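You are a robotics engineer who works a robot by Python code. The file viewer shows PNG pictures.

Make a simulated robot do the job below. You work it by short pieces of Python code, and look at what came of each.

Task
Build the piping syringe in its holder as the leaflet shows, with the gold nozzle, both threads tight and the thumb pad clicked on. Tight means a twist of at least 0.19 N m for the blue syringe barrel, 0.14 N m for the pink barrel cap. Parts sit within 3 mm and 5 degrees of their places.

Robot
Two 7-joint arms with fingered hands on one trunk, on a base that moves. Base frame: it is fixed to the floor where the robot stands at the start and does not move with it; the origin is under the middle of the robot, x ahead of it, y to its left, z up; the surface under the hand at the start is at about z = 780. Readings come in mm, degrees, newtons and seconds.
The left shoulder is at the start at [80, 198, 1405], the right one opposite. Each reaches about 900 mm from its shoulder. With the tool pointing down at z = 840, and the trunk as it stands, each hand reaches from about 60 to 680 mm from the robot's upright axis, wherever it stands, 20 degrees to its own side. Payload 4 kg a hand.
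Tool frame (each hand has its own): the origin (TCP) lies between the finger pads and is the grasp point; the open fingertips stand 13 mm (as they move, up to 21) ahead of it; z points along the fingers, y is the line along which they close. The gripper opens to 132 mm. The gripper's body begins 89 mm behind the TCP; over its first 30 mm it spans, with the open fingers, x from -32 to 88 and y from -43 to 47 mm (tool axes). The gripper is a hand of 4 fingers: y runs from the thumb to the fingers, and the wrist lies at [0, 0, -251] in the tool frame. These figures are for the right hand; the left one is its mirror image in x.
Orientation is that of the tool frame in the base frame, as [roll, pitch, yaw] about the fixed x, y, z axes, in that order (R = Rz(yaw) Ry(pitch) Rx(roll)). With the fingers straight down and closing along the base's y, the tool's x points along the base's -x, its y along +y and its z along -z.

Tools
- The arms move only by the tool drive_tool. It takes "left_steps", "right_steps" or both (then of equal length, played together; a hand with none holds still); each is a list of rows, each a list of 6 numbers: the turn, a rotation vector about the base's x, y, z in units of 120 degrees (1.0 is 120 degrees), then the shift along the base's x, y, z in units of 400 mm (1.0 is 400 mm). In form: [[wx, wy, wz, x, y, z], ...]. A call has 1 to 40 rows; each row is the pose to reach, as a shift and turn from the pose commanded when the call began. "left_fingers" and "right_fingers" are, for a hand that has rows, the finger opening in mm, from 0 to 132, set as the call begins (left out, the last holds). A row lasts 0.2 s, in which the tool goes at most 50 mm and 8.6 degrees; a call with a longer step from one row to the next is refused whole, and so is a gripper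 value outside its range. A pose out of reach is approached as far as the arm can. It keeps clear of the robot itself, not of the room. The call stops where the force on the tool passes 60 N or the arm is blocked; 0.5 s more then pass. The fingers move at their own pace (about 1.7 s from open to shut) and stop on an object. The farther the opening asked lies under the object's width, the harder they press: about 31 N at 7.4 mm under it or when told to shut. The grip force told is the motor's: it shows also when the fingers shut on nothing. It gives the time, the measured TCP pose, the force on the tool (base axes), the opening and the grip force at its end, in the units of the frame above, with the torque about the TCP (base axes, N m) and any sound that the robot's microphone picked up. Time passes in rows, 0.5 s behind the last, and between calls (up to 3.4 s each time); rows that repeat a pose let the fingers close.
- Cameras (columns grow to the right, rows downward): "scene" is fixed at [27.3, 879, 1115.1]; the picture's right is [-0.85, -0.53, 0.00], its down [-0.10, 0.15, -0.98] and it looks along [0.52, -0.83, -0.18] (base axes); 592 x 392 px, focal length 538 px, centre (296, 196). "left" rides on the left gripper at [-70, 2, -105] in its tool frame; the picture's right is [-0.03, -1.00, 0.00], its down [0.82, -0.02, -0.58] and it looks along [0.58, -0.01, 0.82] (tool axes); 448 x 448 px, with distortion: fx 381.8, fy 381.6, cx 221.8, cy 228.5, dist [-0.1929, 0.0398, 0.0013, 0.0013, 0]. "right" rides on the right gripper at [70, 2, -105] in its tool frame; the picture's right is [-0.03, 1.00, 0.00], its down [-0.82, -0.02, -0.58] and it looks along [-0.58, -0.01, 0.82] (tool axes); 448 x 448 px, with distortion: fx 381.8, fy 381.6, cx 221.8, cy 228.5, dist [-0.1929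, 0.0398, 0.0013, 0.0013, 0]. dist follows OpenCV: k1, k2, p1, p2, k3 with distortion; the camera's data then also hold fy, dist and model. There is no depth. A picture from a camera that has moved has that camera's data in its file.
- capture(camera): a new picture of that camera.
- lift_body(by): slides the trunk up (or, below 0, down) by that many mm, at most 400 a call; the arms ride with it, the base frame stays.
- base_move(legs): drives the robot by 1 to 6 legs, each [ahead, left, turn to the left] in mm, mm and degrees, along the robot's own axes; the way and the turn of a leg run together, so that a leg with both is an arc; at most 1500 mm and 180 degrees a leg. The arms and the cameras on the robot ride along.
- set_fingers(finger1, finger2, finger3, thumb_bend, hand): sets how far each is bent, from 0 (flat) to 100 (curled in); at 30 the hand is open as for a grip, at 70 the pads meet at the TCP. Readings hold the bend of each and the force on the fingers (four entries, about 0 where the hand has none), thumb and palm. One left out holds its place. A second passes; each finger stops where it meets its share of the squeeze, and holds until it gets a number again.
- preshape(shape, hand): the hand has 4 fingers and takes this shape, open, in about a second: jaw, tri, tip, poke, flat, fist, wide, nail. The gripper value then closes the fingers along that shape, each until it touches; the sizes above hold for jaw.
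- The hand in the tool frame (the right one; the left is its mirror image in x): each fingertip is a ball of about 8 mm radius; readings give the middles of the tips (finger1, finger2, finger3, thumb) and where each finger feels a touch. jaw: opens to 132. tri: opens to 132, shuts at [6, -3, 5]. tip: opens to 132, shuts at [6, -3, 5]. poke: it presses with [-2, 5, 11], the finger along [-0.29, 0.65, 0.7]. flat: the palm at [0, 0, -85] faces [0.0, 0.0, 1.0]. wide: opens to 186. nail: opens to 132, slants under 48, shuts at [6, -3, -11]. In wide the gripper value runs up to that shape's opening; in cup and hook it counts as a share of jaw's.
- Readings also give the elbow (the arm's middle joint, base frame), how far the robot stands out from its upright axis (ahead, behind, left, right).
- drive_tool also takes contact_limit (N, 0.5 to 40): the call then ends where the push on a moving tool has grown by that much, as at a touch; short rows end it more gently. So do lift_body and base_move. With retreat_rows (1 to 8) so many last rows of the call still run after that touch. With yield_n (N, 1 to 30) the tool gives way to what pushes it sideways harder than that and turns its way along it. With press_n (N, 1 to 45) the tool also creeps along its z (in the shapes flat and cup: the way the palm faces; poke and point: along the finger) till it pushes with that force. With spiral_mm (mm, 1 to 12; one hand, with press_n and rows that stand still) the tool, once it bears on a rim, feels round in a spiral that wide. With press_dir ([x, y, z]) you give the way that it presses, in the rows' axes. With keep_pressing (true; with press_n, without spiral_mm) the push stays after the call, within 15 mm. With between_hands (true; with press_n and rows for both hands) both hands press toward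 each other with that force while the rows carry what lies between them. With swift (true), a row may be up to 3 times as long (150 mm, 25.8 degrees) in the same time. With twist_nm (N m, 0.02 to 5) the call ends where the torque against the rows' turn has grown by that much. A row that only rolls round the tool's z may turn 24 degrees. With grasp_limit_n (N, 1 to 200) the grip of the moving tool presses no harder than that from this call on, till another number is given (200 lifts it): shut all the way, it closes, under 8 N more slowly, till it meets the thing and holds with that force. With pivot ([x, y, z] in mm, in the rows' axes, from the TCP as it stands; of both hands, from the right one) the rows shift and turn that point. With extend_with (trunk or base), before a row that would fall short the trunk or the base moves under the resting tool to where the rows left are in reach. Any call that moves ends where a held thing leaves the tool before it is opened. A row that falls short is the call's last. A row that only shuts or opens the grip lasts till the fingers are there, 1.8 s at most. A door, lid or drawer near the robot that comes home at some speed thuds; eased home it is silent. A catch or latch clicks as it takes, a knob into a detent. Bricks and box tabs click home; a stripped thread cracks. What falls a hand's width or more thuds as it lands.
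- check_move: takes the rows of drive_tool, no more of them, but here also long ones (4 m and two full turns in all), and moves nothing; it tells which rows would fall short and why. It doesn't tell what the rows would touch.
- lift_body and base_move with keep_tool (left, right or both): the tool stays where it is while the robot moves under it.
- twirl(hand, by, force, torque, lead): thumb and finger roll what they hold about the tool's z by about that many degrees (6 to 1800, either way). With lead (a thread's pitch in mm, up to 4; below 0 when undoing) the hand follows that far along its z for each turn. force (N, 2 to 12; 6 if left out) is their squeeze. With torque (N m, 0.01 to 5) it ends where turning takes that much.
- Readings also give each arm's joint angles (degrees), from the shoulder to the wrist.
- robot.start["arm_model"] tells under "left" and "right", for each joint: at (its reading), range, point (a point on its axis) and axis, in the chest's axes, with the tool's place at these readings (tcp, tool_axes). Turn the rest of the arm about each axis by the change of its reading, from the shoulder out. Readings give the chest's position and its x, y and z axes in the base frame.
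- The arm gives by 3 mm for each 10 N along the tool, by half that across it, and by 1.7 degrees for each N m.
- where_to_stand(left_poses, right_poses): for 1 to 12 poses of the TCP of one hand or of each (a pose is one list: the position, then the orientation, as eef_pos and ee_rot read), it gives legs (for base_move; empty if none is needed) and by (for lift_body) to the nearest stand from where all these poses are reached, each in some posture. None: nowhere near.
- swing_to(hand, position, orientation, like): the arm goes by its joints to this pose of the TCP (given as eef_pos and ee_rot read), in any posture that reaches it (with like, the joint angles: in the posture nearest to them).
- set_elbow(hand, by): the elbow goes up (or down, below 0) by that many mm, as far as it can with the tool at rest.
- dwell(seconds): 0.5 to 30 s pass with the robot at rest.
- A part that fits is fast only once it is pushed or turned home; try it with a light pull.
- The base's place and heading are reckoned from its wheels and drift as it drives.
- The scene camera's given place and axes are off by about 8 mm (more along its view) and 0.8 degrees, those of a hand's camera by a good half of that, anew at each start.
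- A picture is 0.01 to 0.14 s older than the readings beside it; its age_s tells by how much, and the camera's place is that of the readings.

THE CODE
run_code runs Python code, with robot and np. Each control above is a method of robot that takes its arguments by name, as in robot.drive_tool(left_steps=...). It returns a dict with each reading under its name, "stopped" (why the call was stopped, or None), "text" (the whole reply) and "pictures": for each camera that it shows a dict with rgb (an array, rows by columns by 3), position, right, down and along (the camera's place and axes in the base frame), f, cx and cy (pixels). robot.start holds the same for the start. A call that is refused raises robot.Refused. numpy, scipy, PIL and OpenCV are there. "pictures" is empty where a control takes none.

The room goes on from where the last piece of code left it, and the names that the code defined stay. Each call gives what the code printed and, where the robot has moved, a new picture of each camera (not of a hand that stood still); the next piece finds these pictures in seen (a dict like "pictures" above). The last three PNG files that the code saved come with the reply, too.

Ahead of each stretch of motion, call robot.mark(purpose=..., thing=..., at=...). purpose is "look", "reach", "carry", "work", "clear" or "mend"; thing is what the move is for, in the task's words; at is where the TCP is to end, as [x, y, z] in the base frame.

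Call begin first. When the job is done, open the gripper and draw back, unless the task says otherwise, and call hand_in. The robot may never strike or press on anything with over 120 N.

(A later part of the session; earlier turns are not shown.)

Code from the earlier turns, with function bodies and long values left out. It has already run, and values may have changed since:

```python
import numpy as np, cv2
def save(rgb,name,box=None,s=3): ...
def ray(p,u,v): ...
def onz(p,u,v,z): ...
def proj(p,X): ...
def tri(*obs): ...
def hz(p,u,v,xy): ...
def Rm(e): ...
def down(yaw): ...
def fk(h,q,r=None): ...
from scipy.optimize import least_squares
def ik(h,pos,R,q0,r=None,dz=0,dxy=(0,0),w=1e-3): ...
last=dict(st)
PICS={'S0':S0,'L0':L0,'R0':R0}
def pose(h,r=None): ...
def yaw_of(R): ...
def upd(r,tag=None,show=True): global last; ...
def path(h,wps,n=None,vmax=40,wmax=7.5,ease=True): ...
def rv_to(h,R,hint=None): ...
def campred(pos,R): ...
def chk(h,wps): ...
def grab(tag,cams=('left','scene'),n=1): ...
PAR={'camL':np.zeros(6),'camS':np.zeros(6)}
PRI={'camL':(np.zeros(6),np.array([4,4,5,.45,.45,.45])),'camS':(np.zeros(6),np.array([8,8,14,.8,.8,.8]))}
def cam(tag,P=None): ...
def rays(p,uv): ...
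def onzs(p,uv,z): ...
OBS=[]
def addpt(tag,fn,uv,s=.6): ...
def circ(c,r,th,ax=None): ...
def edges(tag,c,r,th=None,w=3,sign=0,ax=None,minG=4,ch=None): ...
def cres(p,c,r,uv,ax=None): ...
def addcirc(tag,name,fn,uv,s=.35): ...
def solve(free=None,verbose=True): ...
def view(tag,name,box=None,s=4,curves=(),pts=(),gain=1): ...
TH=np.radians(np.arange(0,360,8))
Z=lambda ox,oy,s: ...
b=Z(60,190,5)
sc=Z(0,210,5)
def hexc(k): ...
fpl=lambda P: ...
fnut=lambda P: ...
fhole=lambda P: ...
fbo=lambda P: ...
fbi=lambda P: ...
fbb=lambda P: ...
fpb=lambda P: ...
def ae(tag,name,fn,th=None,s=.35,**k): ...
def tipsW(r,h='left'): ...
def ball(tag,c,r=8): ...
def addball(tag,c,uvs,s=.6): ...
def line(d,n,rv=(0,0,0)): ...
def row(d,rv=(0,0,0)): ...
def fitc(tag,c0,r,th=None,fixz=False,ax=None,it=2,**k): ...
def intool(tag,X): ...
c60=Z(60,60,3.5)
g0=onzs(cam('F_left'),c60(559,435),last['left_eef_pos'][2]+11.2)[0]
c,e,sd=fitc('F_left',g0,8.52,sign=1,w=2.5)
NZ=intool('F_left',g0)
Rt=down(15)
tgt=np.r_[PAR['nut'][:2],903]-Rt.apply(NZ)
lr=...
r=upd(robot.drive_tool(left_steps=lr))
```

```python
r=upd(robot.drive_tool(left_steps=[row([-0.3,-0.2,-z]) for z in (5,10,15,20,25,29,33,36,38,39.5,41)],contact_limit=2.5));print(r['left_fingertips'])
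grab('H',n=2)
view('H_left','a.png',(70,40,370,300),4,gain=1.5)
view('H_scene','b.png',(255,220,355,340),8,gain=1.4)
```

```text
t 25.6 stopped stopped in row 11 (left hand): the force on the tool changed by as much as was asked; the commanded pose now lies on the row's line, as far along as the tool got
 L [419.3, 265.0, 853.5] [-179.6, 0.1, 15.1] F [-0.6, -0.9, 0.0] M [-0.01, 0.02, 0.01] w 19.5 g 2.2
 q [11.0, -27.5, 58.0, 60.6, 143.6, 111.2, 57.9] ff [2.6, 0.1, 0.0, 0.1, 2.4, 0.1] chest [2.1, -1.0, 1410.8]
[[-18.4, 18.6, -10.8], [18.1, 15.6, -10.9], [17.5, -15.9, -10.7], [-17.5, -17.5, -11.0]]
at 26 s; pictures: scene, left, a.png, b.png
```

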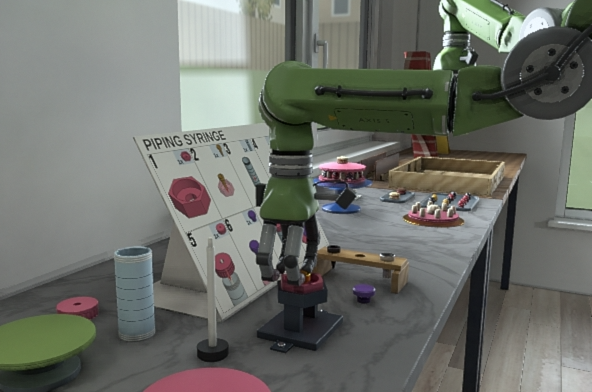

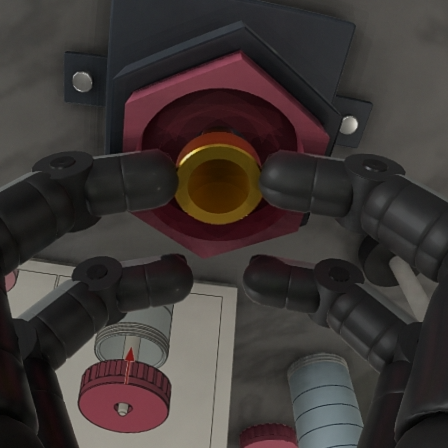

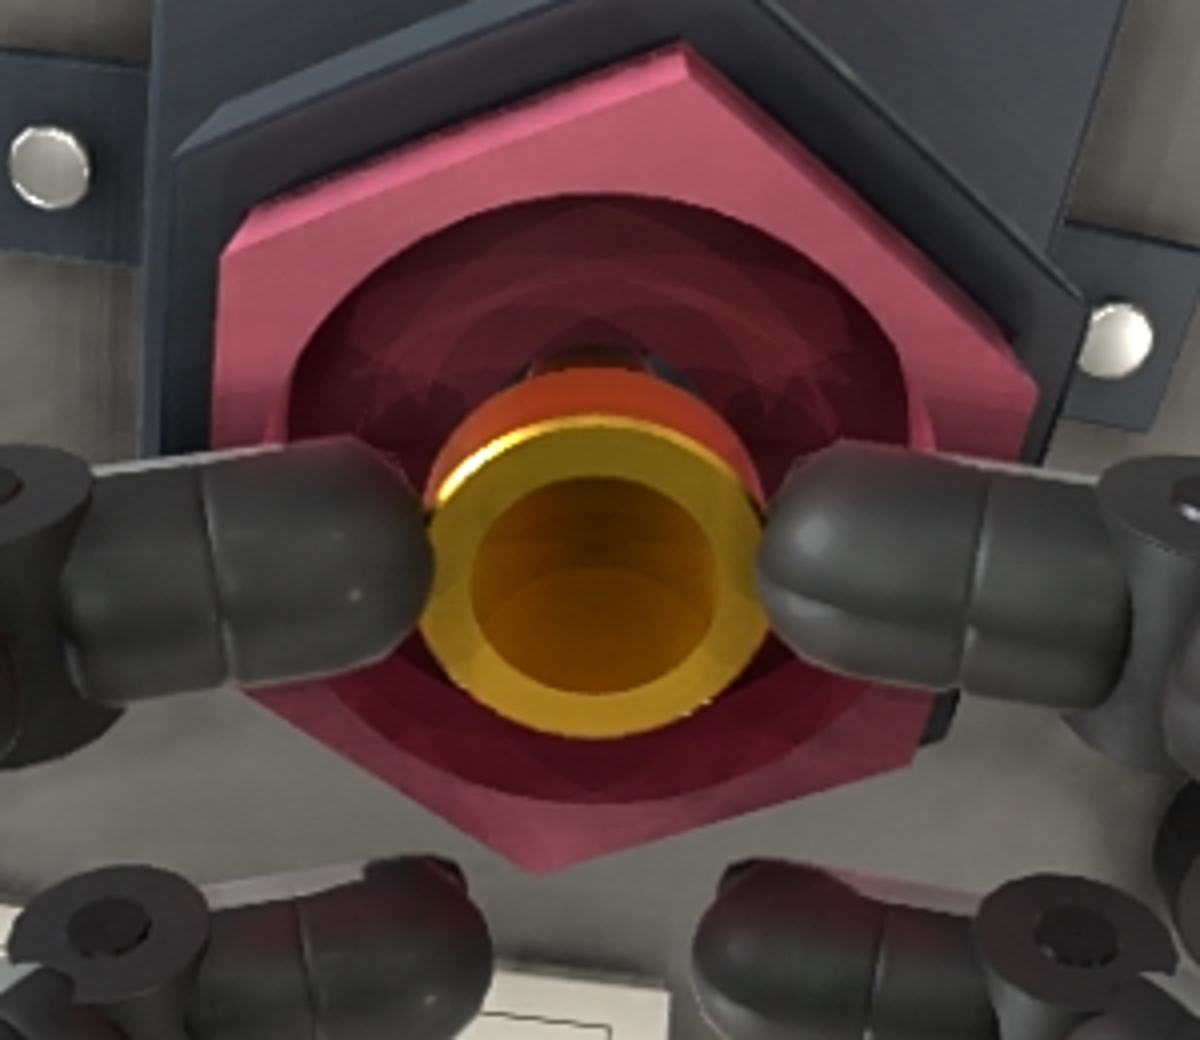

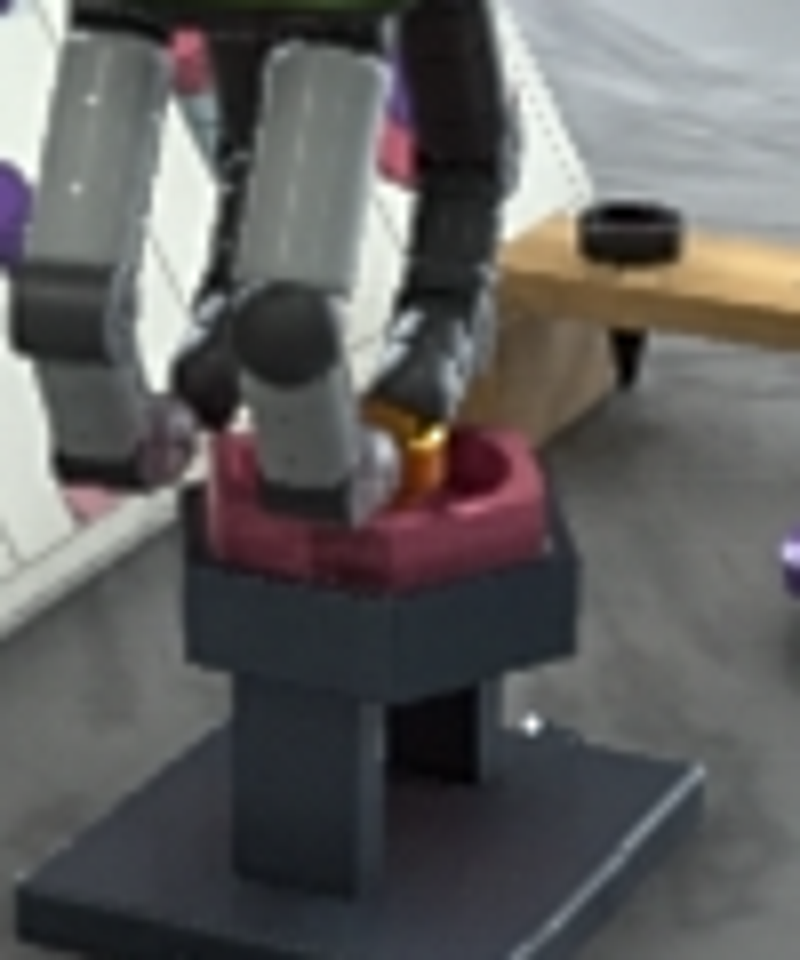

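```python
robot.mark(purpose='clear',thing='gold nozzle',at=[420,265,925])
r=upd(robot.drive_tool(left_steps=[row([0,0,z]) for z in (0.3,0.6,1,6,20,40,60,72)],left_fingers=34));print([l for l in r['text'].split('\n') if 'sound' in l or 'heard' in l])
grab('I',n=3)
view('I_left','a.png',(90,0,350,200),4.5,[circ(*fnut(PAR),TH),circ([*PAR['nut'][:2],PAR['hole'][0]+8.3],8.52,TH)],gain=1.5)
view('I_scene','b.png',(255,240,355,350),8,gain=1.5)
```

```text
t 28.7 stopped None
 L [419.0, 262.6, 924.5] [-179.6, 0.0, 15.1] F [-0.1, -0.3, 0.9] M [-0.03, -0.01, -0.01] w 33.4 g 0.0
 q [11.0, -32.8, 69.3, 64.3, 135.6, 125.5, 49.9] ff [0.0, 0.0, 0.1, 0.0, 0.0, 0.0] chest [1.9, -1.2, 1410.8]
[]
at 29 s; pictures: scene, left, a.png, b.png
```

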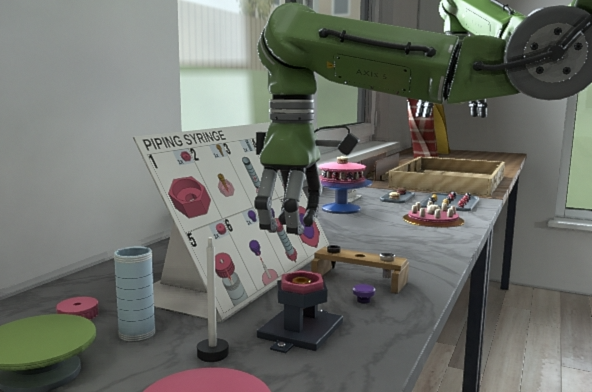

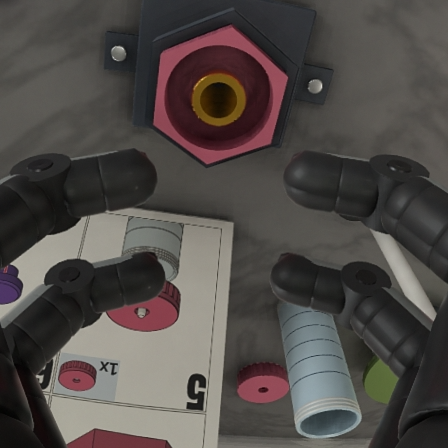

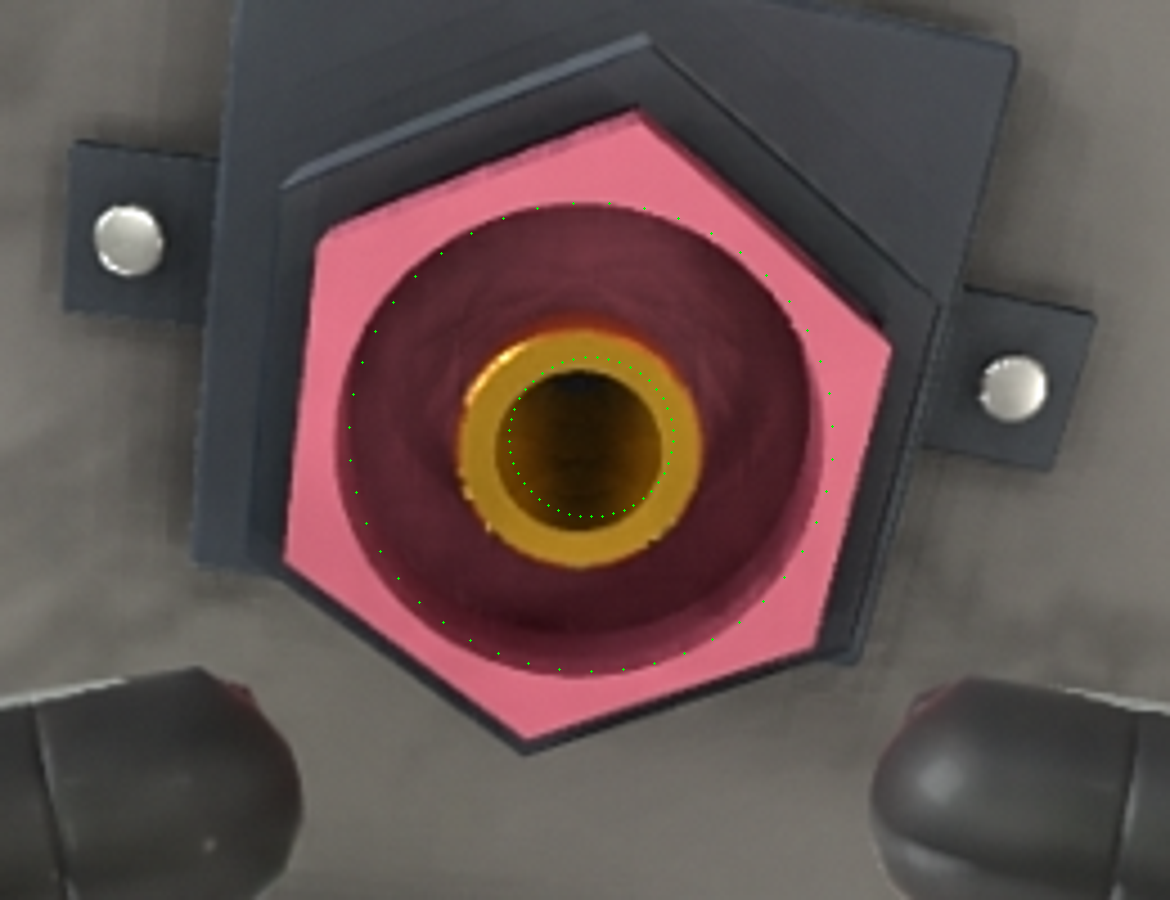

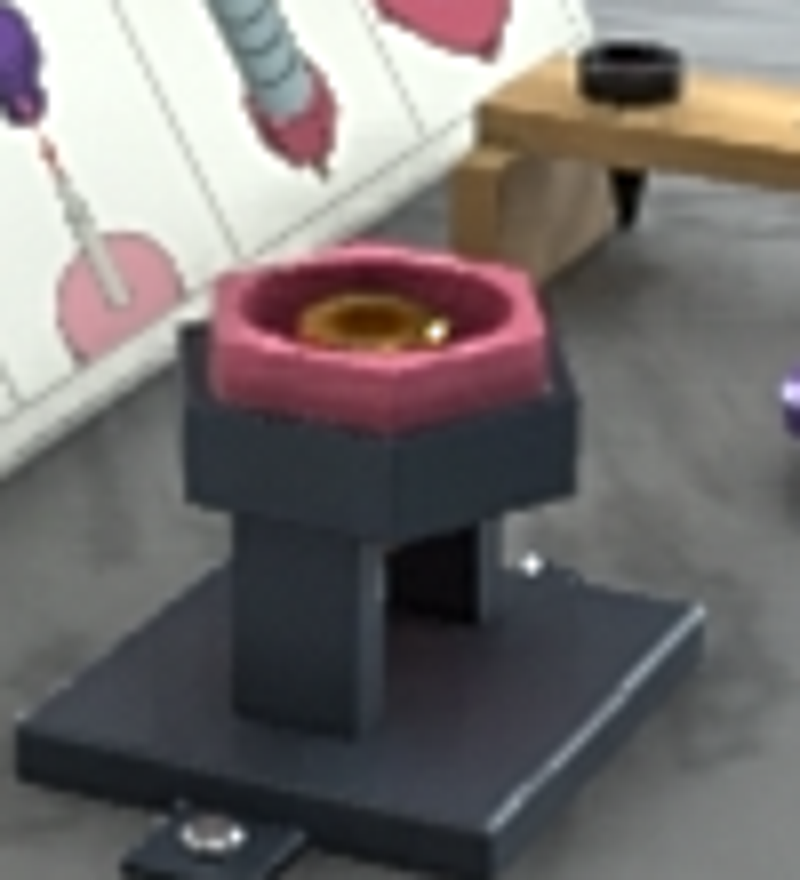

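```python
def jit(tag,s=.7):
    PAR['j_'+tag]=np.zeros(3);PRI['j_'+tag]=(np.zeros(3),np.full(3,s))
for t in ('L0','A_left','B_left','G_left','H_left','I_left'): jit(t)
i45=Z(90,0,4.5);g45=Z(90,20,4.5);h4=Z(70,40,4)
addpt('I_left','s1',i45(129,240),.4);addpt('I_left','s2',i45(1014,388),.4);addpt('I_left','c1',i45(1017,50),.8)
addpt('G_left','s1',g45(68,193),.4);addpt('G_left','s2',g45(1072,359),.4)
addpt('H_left','s1',h4(50,167),.4);addpt('H_left','s2',h4(1114,341),.5)
ae('I_left','nutrim',fnut,sign=1,w=4);ae('G_left','nutrim',fnut,sign=1,w=3,th=np.arange(130,260,6));ae('H_left','nutrim',fnut,sign=1,w=5,th=np.arange(150,240,6))
ae('G_left','hole',fhole,sign=1,w=3,th=np.arange(120,270,8))
PAR['cap']=np.array([714,400,795.,28.5])
addpt('S0',lambda P:P['cap'][:3],sc(387,469));addpt('A_left',lambda P:P['cap'][:3],b(118,643),1.5);addpt('I_left',lambda P:P['cap'][:3],(263,389.5),1);addpt('G_left',lambda P:P['cap'][:3],(266,415.5),1)
PRI['cap']=(PAR['cap'].copy(),np.array([50,50,50,2.]))
ae('I_left','bari',fbi,sign=1,w=3)
solve()
view('I_left','a.png',(200,280,400,448),5,[circ(*fbi(PAR),TH),circ(PAR['cap'][:3],PAR['cap'][3],TH)],gain=1.3)
I=cam('I_left');S=cam('S0')
# leaflet left edge: intersect the planes seen from two cameras
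def plane(p,u1,u2):
    d=rays(p,[u1,u2]);nn=np.cross(*d);return nn/np.linalg.norm(nn),p['position']
nn,o=plane(cam('A_left'),(174.5,182.5),(46,376));d=rays(S,(134,137))[0];print('leaf TL',S['position']+d*np.dot(o-S['position'],nn)/np.dot(d,nn))
```

```text
I_left nutrim 60
G_left nutrim 22
H_left nutrim 15
G_left hole 19
I_left bari 60
camL [ 0.92  0.72  2.47 -0.04 -0.12  0.54] +- [0.4 0.4 0.9 0.1 0.2 0.2]
camS [-8.49  1.38  6.85 -0.51  0.8  -0.65] +- [3.1 3.3 3.4 0.2 0.2 0.1]
s1 [411.01 196.34 785.04] +- [0.7 0.6 1.6]
s2 [397.47 320.41 785.95] +- [0.4 0.5 1.3]
nut [404.13 258.59 857.61  24.45  32.54   6.28] +- [0.4 0.4 1.  0.1 0.2 0.4]
pltop [461.71 383.49 934.81] +- [0.6 0.8 1. ]
plb [792.55  20.34] +- [1.2 0.2]
bar [589.63 393.82 898.55  24.63  20.79] +- [1.1 1.2 1.  0.2 0.1]
leaf [513.9  301.01 782.96] +- [1.7 1.6 2.5]
c1 [354.65 302.42 789.72] +- [0.5 0.5 1.4]
c2 [365.44 205.01 791.01] +- [0.7 0.9 1.5]
tz [780.32] +- [1.2]
hole [845.51   9.67] +- [1.1 0.1]
nz [420.45  25.64 836.27  12.4    8.42] +- [0.9 0.3 1.9 0.2 0.1]
bk [469.64  30.54 836.25] +- [1.3 0.4 1.8]
pad [372.71 110.71 802.05  18.59] +- [0.6 0.7 1.6 0.3]
rb [7.67] +- [0.2]
j_L0 [ 0.16 -0.02  0.12] +- [0.7 0.6 0.6]
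j_A_left [ 0.32 -0.11 -0.15] +- [0.4 0.5 0.5]
j_B_left [-0.37 -0.67  0.04] +- [0.3 0.1 0.6]
j_G_left [-0.42 -0.48  0.59] +- [0.4 0.4 0.5]
j_H_left [-0.34 -0.17 -0.64] +- [0.4 0.4 0.6]
j_I_left [-0.23  0.71 -0.14] +- [0.4 0.4 0.4]
cap [712.39 396.98 797.16  28.5 ] +- [2.1 1.7 1.6 2. ]
[('A_left', 'bari', 3.5), ('S0', 'bari', 4.2), ('S0', 'baro', 4.3), ('S0', 'plb', 3.1), ('B_left', 'pad', 4.2), ('I_left', 'bari', 3.2)]
leaf TL [ 663.1  318.4 1044.7]
at 29 s; pictures: a.png
```

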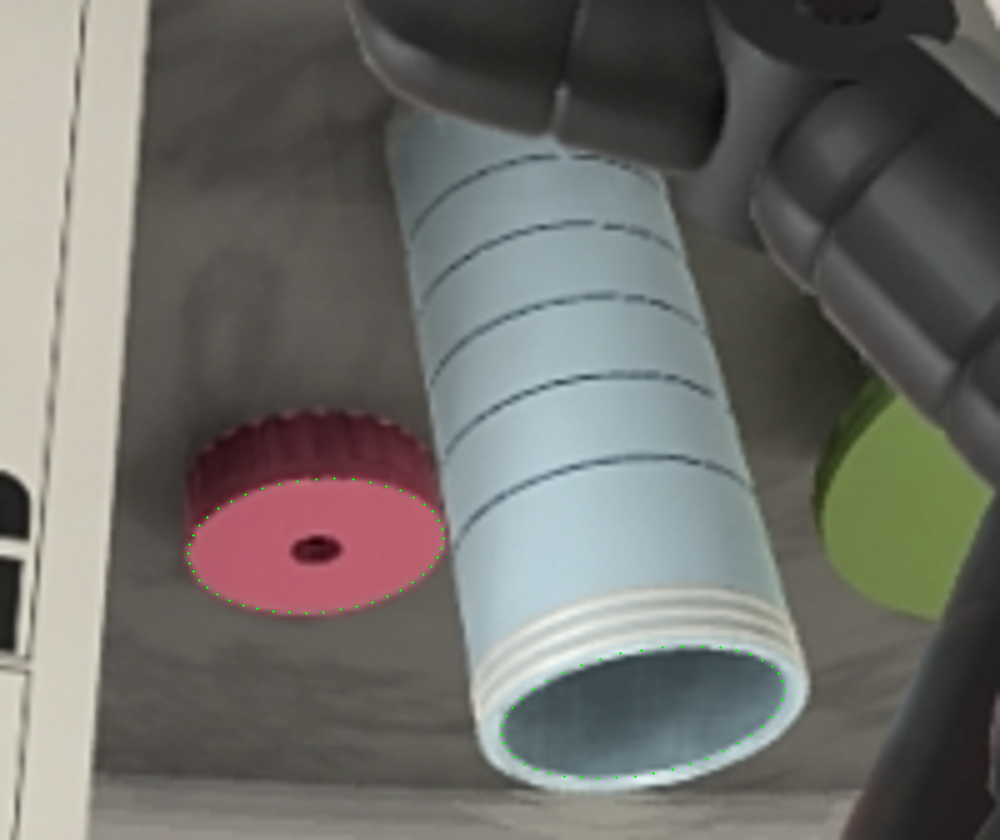

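```python
OBS.append(('touch','nutz',lambda P:np.array([(P['nut'][2]-856.3)/.8])))
solve(verbose=False);print(PAR['bar'],PAR['nut'],PAR['camL'],PAR['tz'])
robot.mark(purpose='reach',thing='blue syringe barrel',at=[590,394,875])
Rt=down(22)
lr=path('left',[([470,292,962],rv_to('left',Rt)*.3),([560,375,960],rv_to('left',Rt)*.9),([589,394,922],rv_to('left',Rt))],vmax=32)
print(len(lr),robot.check_move(left_steps=lr+[row(np.array([590,394,872])-pose('left')[0],rv_to('left',Rt))])['text'].split('\n')[0])
r=upd(robot.preshape(shape='jaw',hand='left'),show=False)
r=upd(robot.drive_tool(left_steps=lr,left_fingers=72,grasp_limit_n=200));print(r['left_fingertips'])
grab('J',n=3)
view('J_left','a.png',None,2.5,[circ(*fbi(PAR),TH),circ(*fbb(PAR),TH),circ(PAR['cap'][:3],PAR['cap'][3],TH)]+[ball('J_left',c,7.7) for c in tipsW(last)],gain=1.3)
```

```text
[589.9 394.2 897.9  24.7  20.8] [404.3 258.6 856.8  24.5  32.6   6.3] [ 0.8  0.7  2.8 -0.  -0.1  0.5] [779.5]
10 every row is in reach
t 32.1 stopped None
 L [588.8, 394.7, 921.9] [179.5, -0.2, 22.1] F [0.9, 0.3, -0.3] M [-0.02, -0.02, -0.01] w 71.9 g 0.2
 q [21.5, 26.3, 34.3, 30.0, 145.0, 110.0, 55.0] ff [0.0, 0.0, 0.0, 0.1, 0.0, 0.0] chest [4.3, -0.6, 1410.7]
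[[-18.1, 44.3, 5.3], [18.4, 44.3, 5.3], [17.6, -44.3, 5.7], [-18.2, -44.2, 4.9]]
at 32 s; pictures: scene, left, a.png
```

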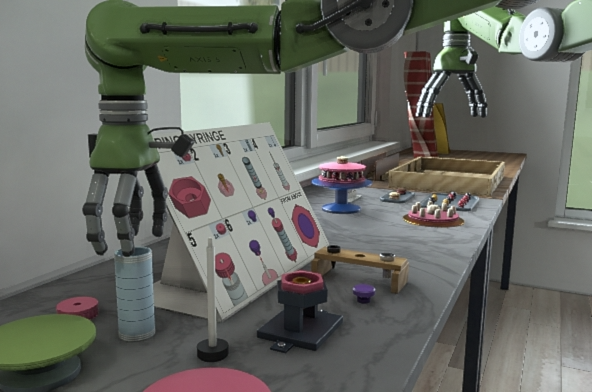

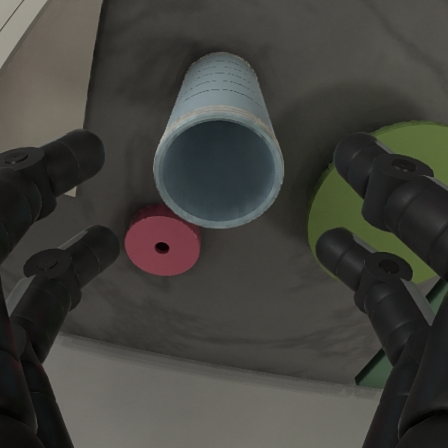

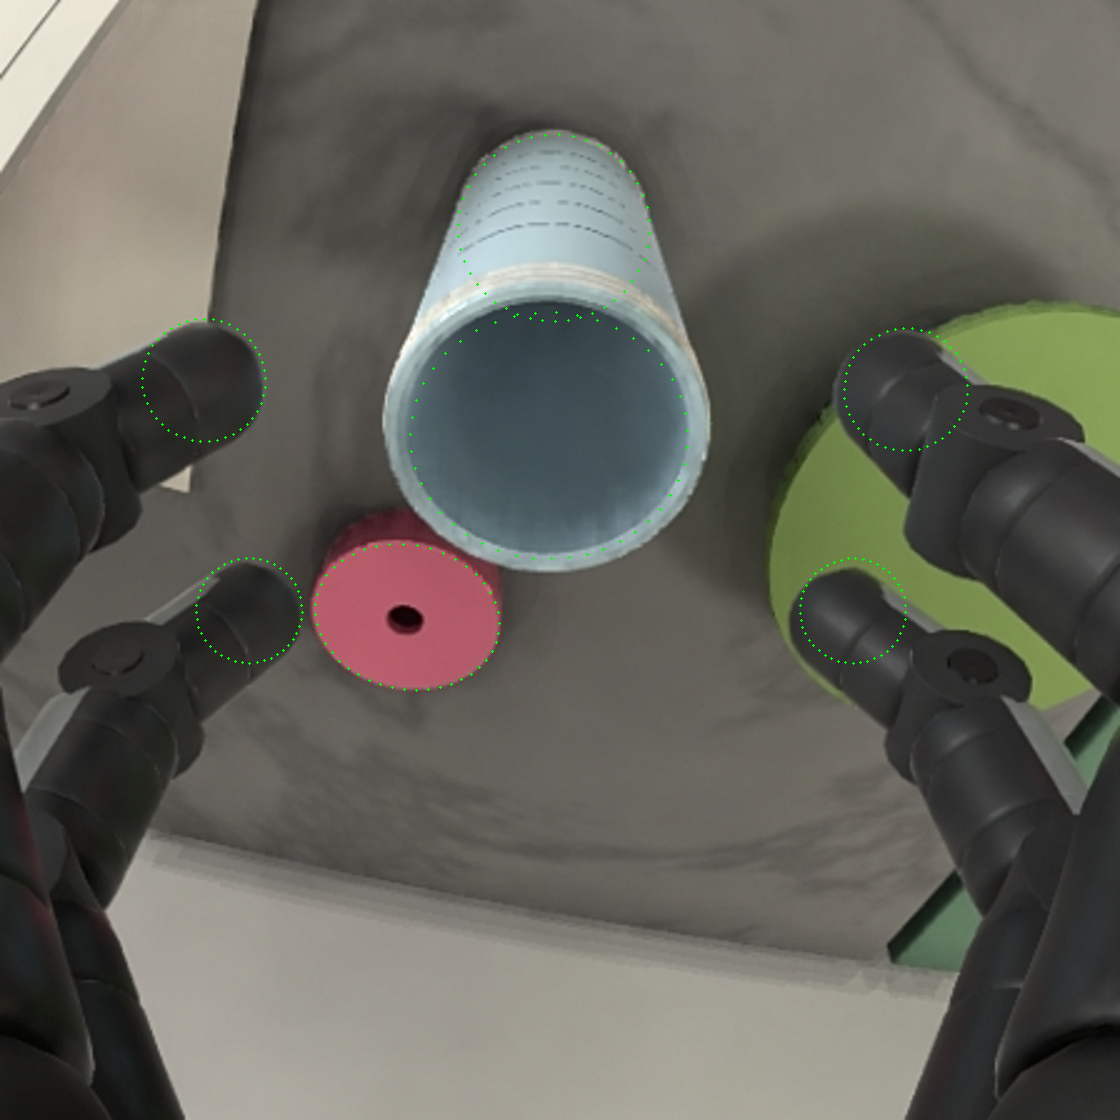

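```python
jit('J_left')
ae('J_left','bari',fbi,sign=1,w=4);ae('J_left','baro',fbo,sign=-1,w=4,th=np.arange(-70,115,6));ae('J_left','barb',fbb,sign=-1,w=3,th=np.arange(150,260,6))
ae('J_left','cap',lambda P:(P['cap'][:3],P['cap'][3]),sign=-1,w=3,ch=[1,0,0])
solve(verbose=False);print(PAR['bar'],PAR['nut'],PAR['camL'],PAR['tz'],PAR['cap'],PAR['j_J_left'])
tg=np.r_[PAR['bar'][:2]-PAR['j_J_left'][:2],868]
Rt=down(22)
lr=path('left',[(np.r_[tg[:2],905],rv_to('left',Rt)),(tg,rv_to('left',Rt))],vmax=14)
r=upd(robot.drive_tool(left_steps=lr))
r=upd(robot.drive_tool(left_steps=[row([0,0,0])]*3,left_fingers=0,grasp_limit_n=35));print(r['left_fingertips']);print([l for l in r['text'].split('\n') if 'touch' in l])
grab('K',n=2)
view('K_left','a.png',None,2.5,[circ(*fbi(PAR),TH),circ(*fbb(PAR),TH)],gain=1.3)
```

```text
J_left bari 49
J_left baro 31
J_left barb 19
J_left cap 60
[589.  393.6 898.1  24.3  20.9] [404.2 258.6 857.1  24.4  32.5   6.3] [ 0.7  0.6  3.4 -0.  -0.   0.5] [780.1] [711.7 397.1 796.9  28.9] [ 0.4  0.2 -0.3]
t 33.9 stopped None
 L [590.0, 393.0, 868.2] [-179.9, 0.3, 21.6] F [-0.3, -0.5, 0.4] M [0.03, 0.0, -0.01] w 71.9 g 0.1
 q [21.2, 32.5, 22.1, 27.2, 150.0, 98.2, 60.4] ff [0.0, 0.0, 0.0, 0.0, 0.1, 0.0] chest [4.4, -0.6, 1410.7]
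t 36.1 stopped None
 L [588.8, 393.0, 868.5] [-179.9, 0.3, 21.6] F [0.7, -0.4, 0.3] M [0.01, 0.02, -0.01] w 28.6 g 21.9
 q [21.1, 32.1, 22.4, 27.3, 149.9, 98.4, 60.4] ff [19.4, 19.7, 17.3, 0.0, 19.6, 0.0] chest [4.7, -0.5, 1410.7]
[[-18.4, 23.2, 5.1], [18.0, 22.1, 4.7], [17.8, -20.0, 3.8], [-19.5, -19.9, 4.9]]
['left_touch: [[-15.5, 18.6, 5.2], [15.4, 19.6, 4.4], [15.4, -16.4, 4.1], [-17.0, -16.0, 5.0]]']
at 36 s; pictures: scene, left, a.png
```

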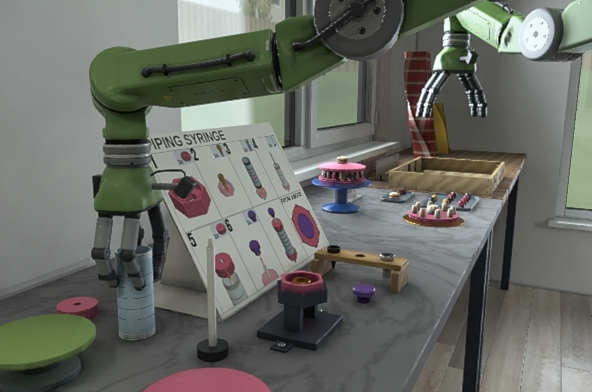

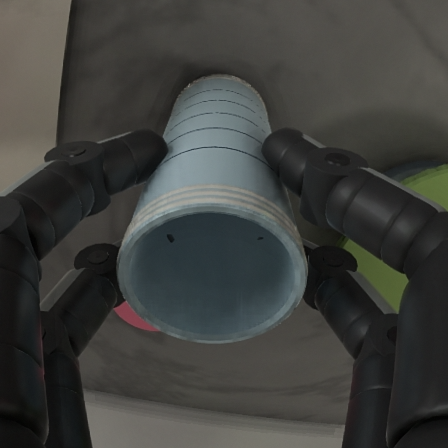

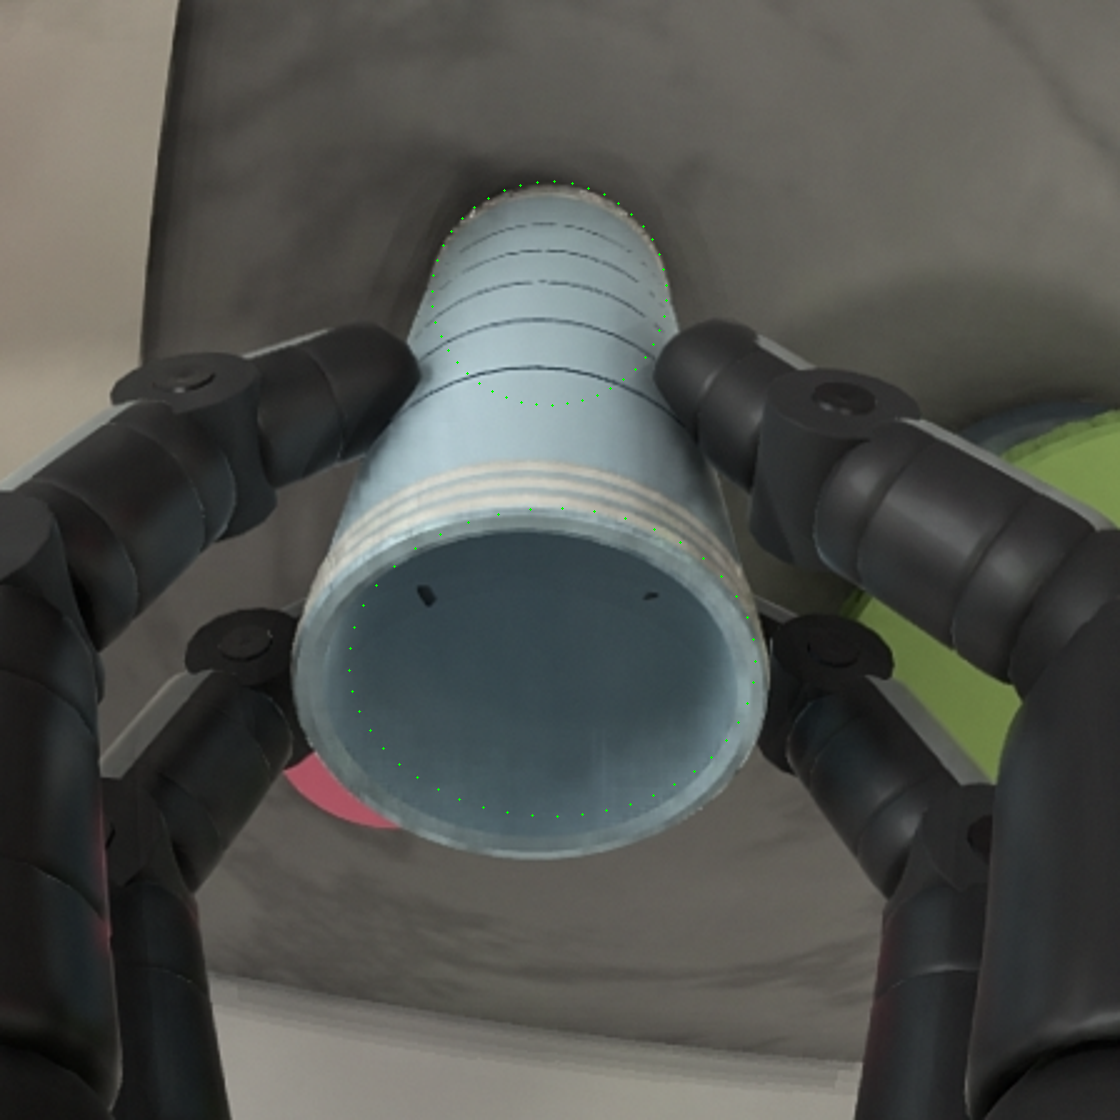

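```python
robot.mark(purpose='carry',thing='blue syringe barrel',at=[404,259,940])
Rt=down(128);v=rv_to('left',Rt)
lr=path('left',[([586,392,915],v*.05),([545,358,968],v*.3),([440,283,975],v*.85),([404.2,258.6,958],v)],vmax=32)
print(len(lr),robot.check_move(left_steps=lr)['text'].split('\n')[0])
r=upd(robot.drive_tool(left_steps=lr));print(r['left_fingertips']);print([l for l in r['text'].split('\n') if 'allow' in l])
grab('M',n=3)
view('M_left','a.png',(90,0,360,360),3.3,[circ(*fnut(PAR),TH)],gain=1.3)
view('M_scene','b.png',(245,140,365,320),6,gain=1.3)
```

```text
17 every row is in reach
t 40.0 stopped None
 L [405.5, 258.6, 958.5] [-180.0, 0.0, 128.2] F [0.8, -0.6, -0.8] M [0.01, 0.01, 0.03] w 28.1 g 22.0
 q [10.8, -25.4, 51.3, 86.7, 120.2, 147.5, 147.6] ff [23.4, 26.1, 23.3, 0.0, 26.6, 0.0] chest [2.2, 0.3, 1413.0]
[[-18.4, 23.2, 5.1], [18.0, 22.1, 4.7], [17.8, -20.0, 3.8], [-19.5, -19.9, 4.9]]
["left joints allow a turn about the tool's z of: [110.0, -30.0]"]
at 40 s; pictures: scene, left, a.png, b.png
```

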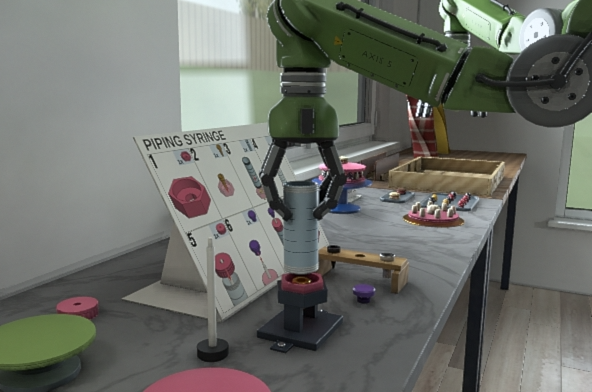

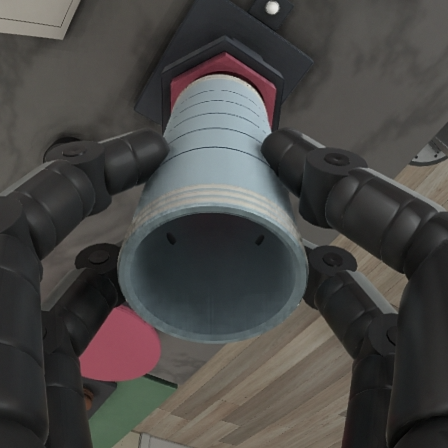

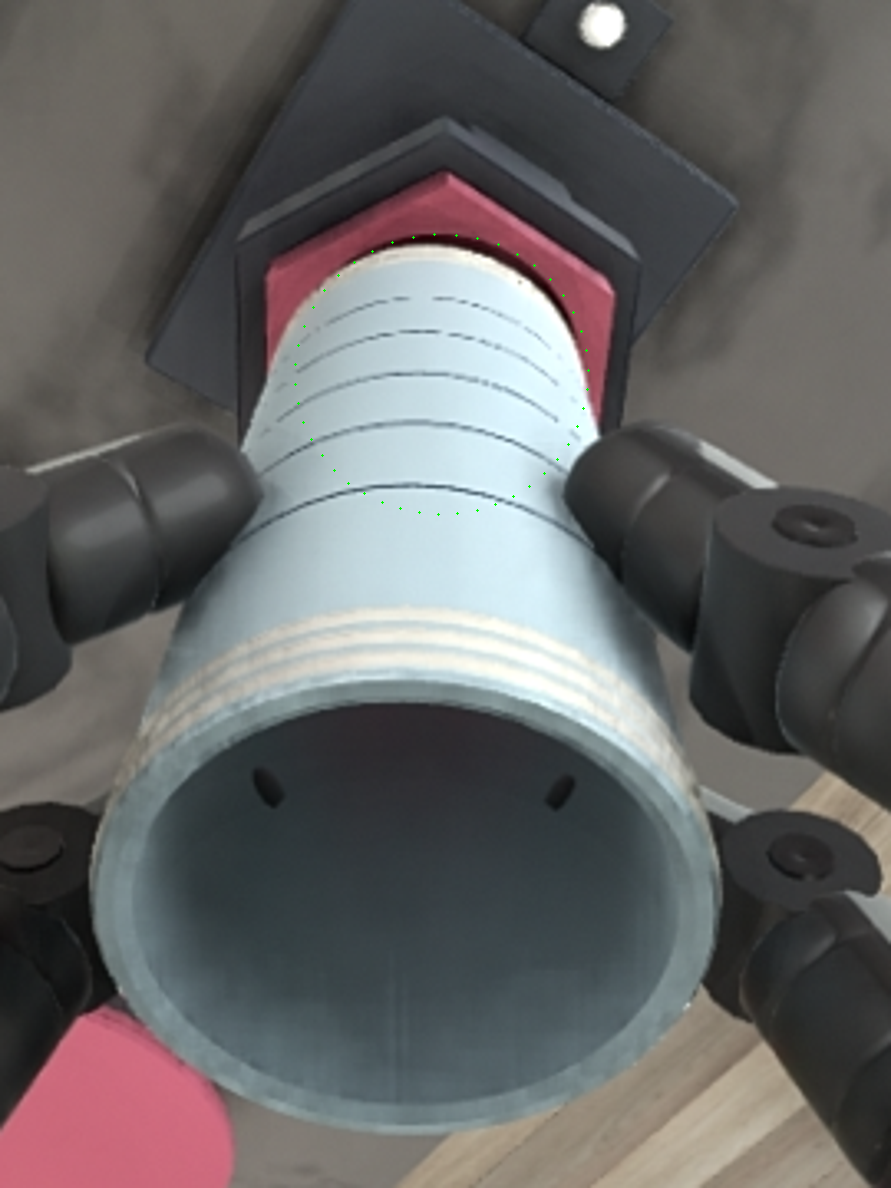

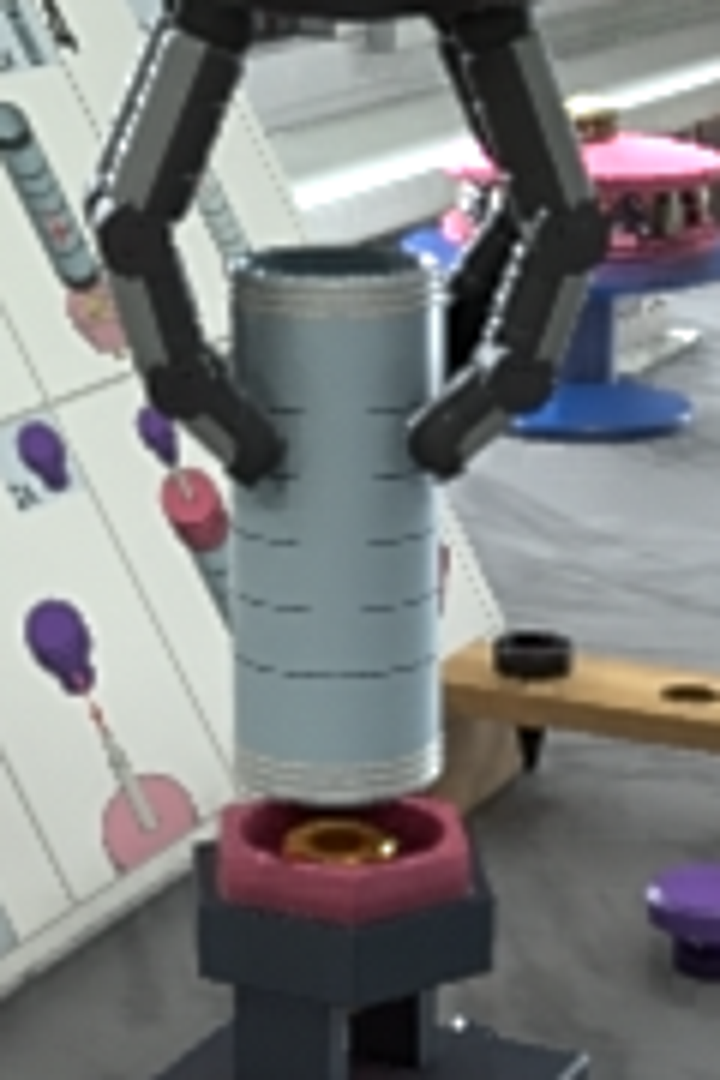

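```python
jit('M_left');m33=Z(90,0,3.3)
addpt('M_left','s1',m33(602,25),.4);addpt('M_left','c2',m33(739,203),.8)
ae('M_left','nutrim',fnut,sign=1,w=1.5,th=np.arange(250,320,5))
for k,x in ((5,(448,184)),(4,(614,296)),(0,(267,273))): addpt('M_left',hexc(k),m33(*x),1.5)
solve(verbose=False);print(PAR['nut'],PAR['j_M_left'],PAR['camL'],[(o[0],o[1],round(float(np.linalg.norm(o[2](PAR))),1)) for o in OBS if np.linalg.norm(o[2](PAR))>3])
LB=PAR['bar'][2]-PAR['tz'][0];RB=PAR['bar'][3];RI=PAR['bar'][4];print(LB,RB,RI)
def axm(a):
    a=np.array(a)/np.linalg.norm(a);x=np.array([1,0,0])-a[0]*a;x/=np.linalg.norm(x);return np.stack([x,np.cross(a,x),a],1)
def fit_cyl(x0,feats,it=2,pri=None):
    """x=[top centre xyz, tilt x, tilt y (deg)]; feats: (tag, depth below top, r, th, edge kwargs, sigma)"""
    x=np.array(x0,float)
    def geo(x,dep):
        a=np.array([np.tan(np.radians(x[3])),np.tan(np.radians(x[4])),1]);M=axm(a);return x[:3]-dep*M[:,2],M
    for i in range(it):
        EE=[]
        for tag,dep,r_,th,kw,s in feats:
            c,M=geo(x,dep);EE.append(edges(tag,c,r_,th=th,ax=M,**kw))
        def f(y):
            out=[(y[3:]-x0[3:])/3]+([pri(y)] if pri else [])
            for (tag,dep,r_,th,kw,s),e in zip(feats,EE):
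                if len(e): c,M=geo(y,dep);out.append(cres(cam(tag),c,r_,e,M)/s)
            return np.concatenate(out)
        sol=least_squares(f,x,loss='soft_l1');x=sol.x
    return x,EE,geo
p,R=pose('left');top0=onzs(cam('M_left'),m33(405,880),p[2]+30)[0];print(top0)
feats=[('M_left',0,RI,None,dict(sign=1,w=5,minG=1.5),.4),('M_left',0,RB,np.arange(50,210,6),dict(w=4),.5),('M_left',LB-1,RB,np.arange(255,360,5),dict(sign=-1,w=4),.3),('M_scene',LB,RB-.5,np.arange(60,190,8),dict(sign=-1,w=2),.5),('M_scene',0,RB-.3,np.arange(240,360,8),dict(sign=1,w=2),.5)]
x,EE,geo=fit_cyl(np.r_[top0,0,0],feats,it=3);print(x,[len(e) for e in EE]);bot=geo(x,LB)[0];print('bottom',bot,'offset to nut',bot-PAR['nut'][:3],'in tool',intool('M_left',x[:3]-PAR['j_M_left']),intool('M_left',bot-PAR['j_M_left']))
view('M_left','a.png',(90,30,360,360),3.3,[circ(x[:3],RI,TH,geo(x,0)[1]),circ(bot,RB,TH,geo(x,0)[1])],EE[:3],gain=1.3)
view('M_scene','b.png',(265,165,345,305),8,[circ(x[:3],RB,TH,geo(x,0)[1]),circ(bot,RB,TH,geo(x,0)[1]),circ(*fnut(PAR),TH)],gain=1.3)
print(robot.check_move(left_steps=[row([0,0,-15])]+[row([0,0,-15],[0,0,-a_]) for a_ in range(20,341,20)])['text'].split('\n')[0])
```

```text
M_left nutrim 11
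[404.3 258.8 857.   24.4  32.5   6.3] [-0.5 -0.5  0.2] [ 0.7  0.7  3.6 -0.  -0.   0.5] [('A_left', 'bari', 3.4), ('S0', 'bari', 4.7), ('S0', 'baro', 4.2), ('S0', 'plb', 3.1), ('B_left', 'pad', 4.2), ('I_left', 'bari', 3.8), ('J_left', 'baro', 3.3)]
117.8881858408705 24.27832056956839 20.86013230078331
[410.1 256.5 988.5]
[410.8 256.6 989.2  -1.3  -0.8] [51, 16, 14, 12, 14]
bottom [413.4 258.2 871.3] offset to nut [ 9.1 -0.6 14.3] in tool [ -4.8   3.6 -30.4] [-5.2  6.7 87.4]
left hand would fall short: row 18 (row 18: the arm would meet the robot's body; short by 0.0 mm and 5.0 degrees; another posture of the arm reaches the last pose; with extend_with the robot looks for a place from which the rows are in reach)
at 40 s; pictures: scene, a.png, b.png
```

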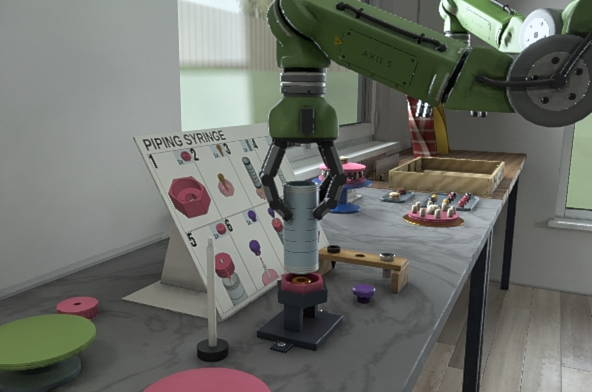

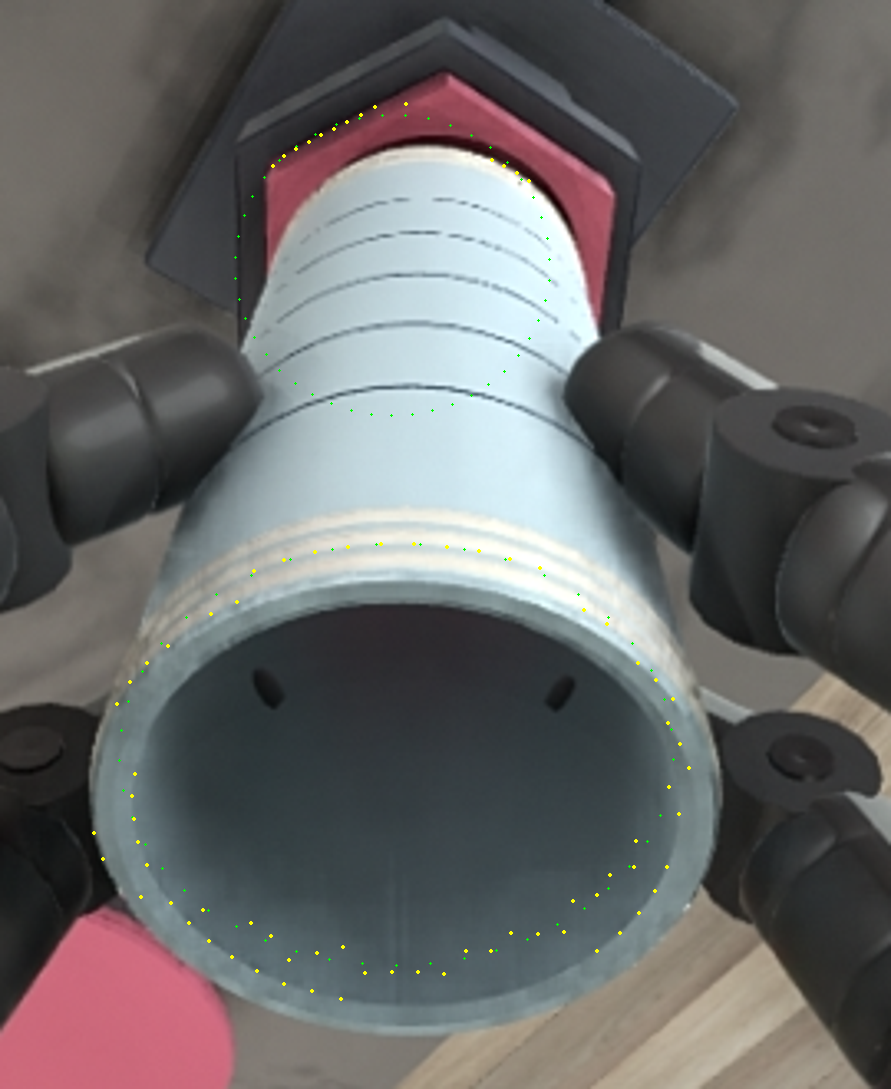

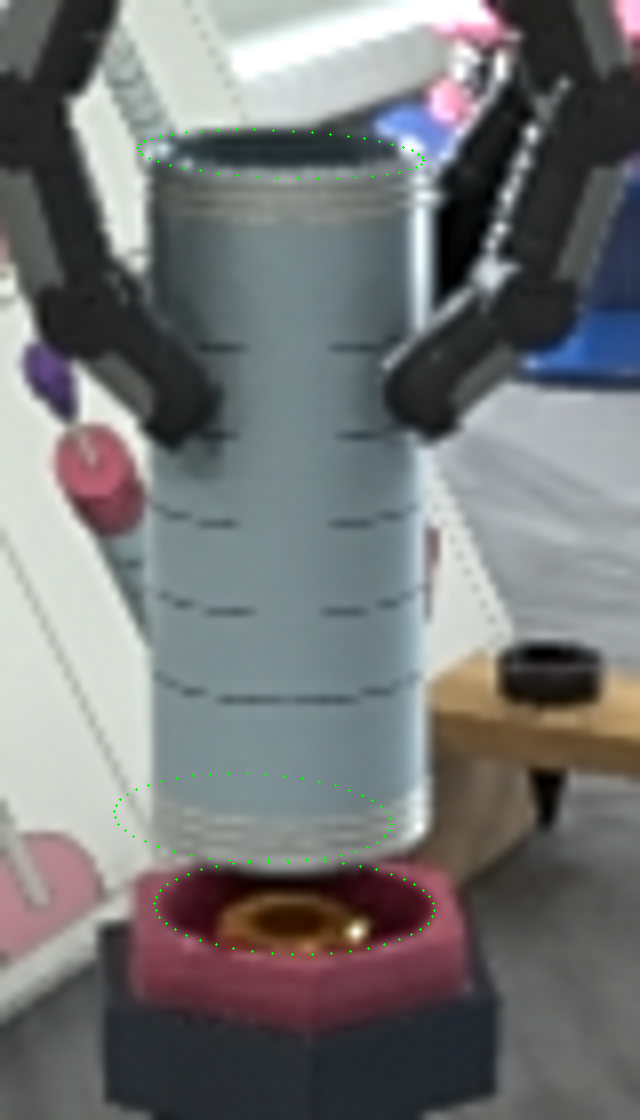

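```python
def geo(x,dep):
    a=np.array([np.tan(np.radians(x[3])),np.tan(np.radians(x[4])),1]);M=axm(a);return x[:3]-dep*M[:,2],M
def initfit(x0,items):
    def f(y):
        out=[(y[3:]-x0[3:])/3]
        for tag,dep,r_,uv in items:
            c,M=geo(y,dep);out.append(cres(cam(tag),c,r_,np.array(uv),M))
        return np.concatenate(out)
    s=least_squares(f,x0);return s.x,np.std(s.fun)
x0,sd=initfit(np.array([405,258,989,0,0.]),[('M_left',0,RI,[m33(*q) for q in [(410,702),(133,890),(680,900),(400,1100)]]),('M_left',LB-2,RB,[m33(*q) for q in [(425,243),(345,268),(510,267)]])]);print(x0,sd)
feats=[('M_left',0,RI,None,dict(sign=1,w=2.5,minG=1.5),.4),('M_left',LB-2,RB,np.arange(255,360,5),dict(sign=-1,w=2),.3)]
x,EE,_=fit_cyl(x0,feats,it=2);print(x,[len(e) for e in EE]);bot=geo(x,LB)[0];print('bottom',bot,'offset to nut',bot-PAR['nut'][:3],'in tool',intool('M_left',x[:3]-PAR['j_M_left']),intool('M_left',bot-PAR['j_M_left']))
Mx=geo(x,0)[1]
view('M_left','a.png',(90,30,360,360),3.3,[circ(x[:3],RI,TH,Mx),circ(bot,RB,TH,Mx)],EE,gain=1.3)
view('M_scene','b.png',(265,165,345,305),8,[circ(x[:3],RB,TH,Mx),circ(bot,RB,TH,Mx),circ(*fnut(PAR),TH)],gain=1.3)
```

```text
[407.8 259.2 990.1   0.5   0.7] 0.35528939630003725
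[407.9 259.2 990.5   0.6   0.6] [60, 21]
bottom [406.8 257.9 872.7] offset to nut [ 2.5 -0.9 15.6] in tool [ -1.    3.  -31.8] [-1.3  1.2 86.1]
at 40 s; pictures: a.png, b.png
```

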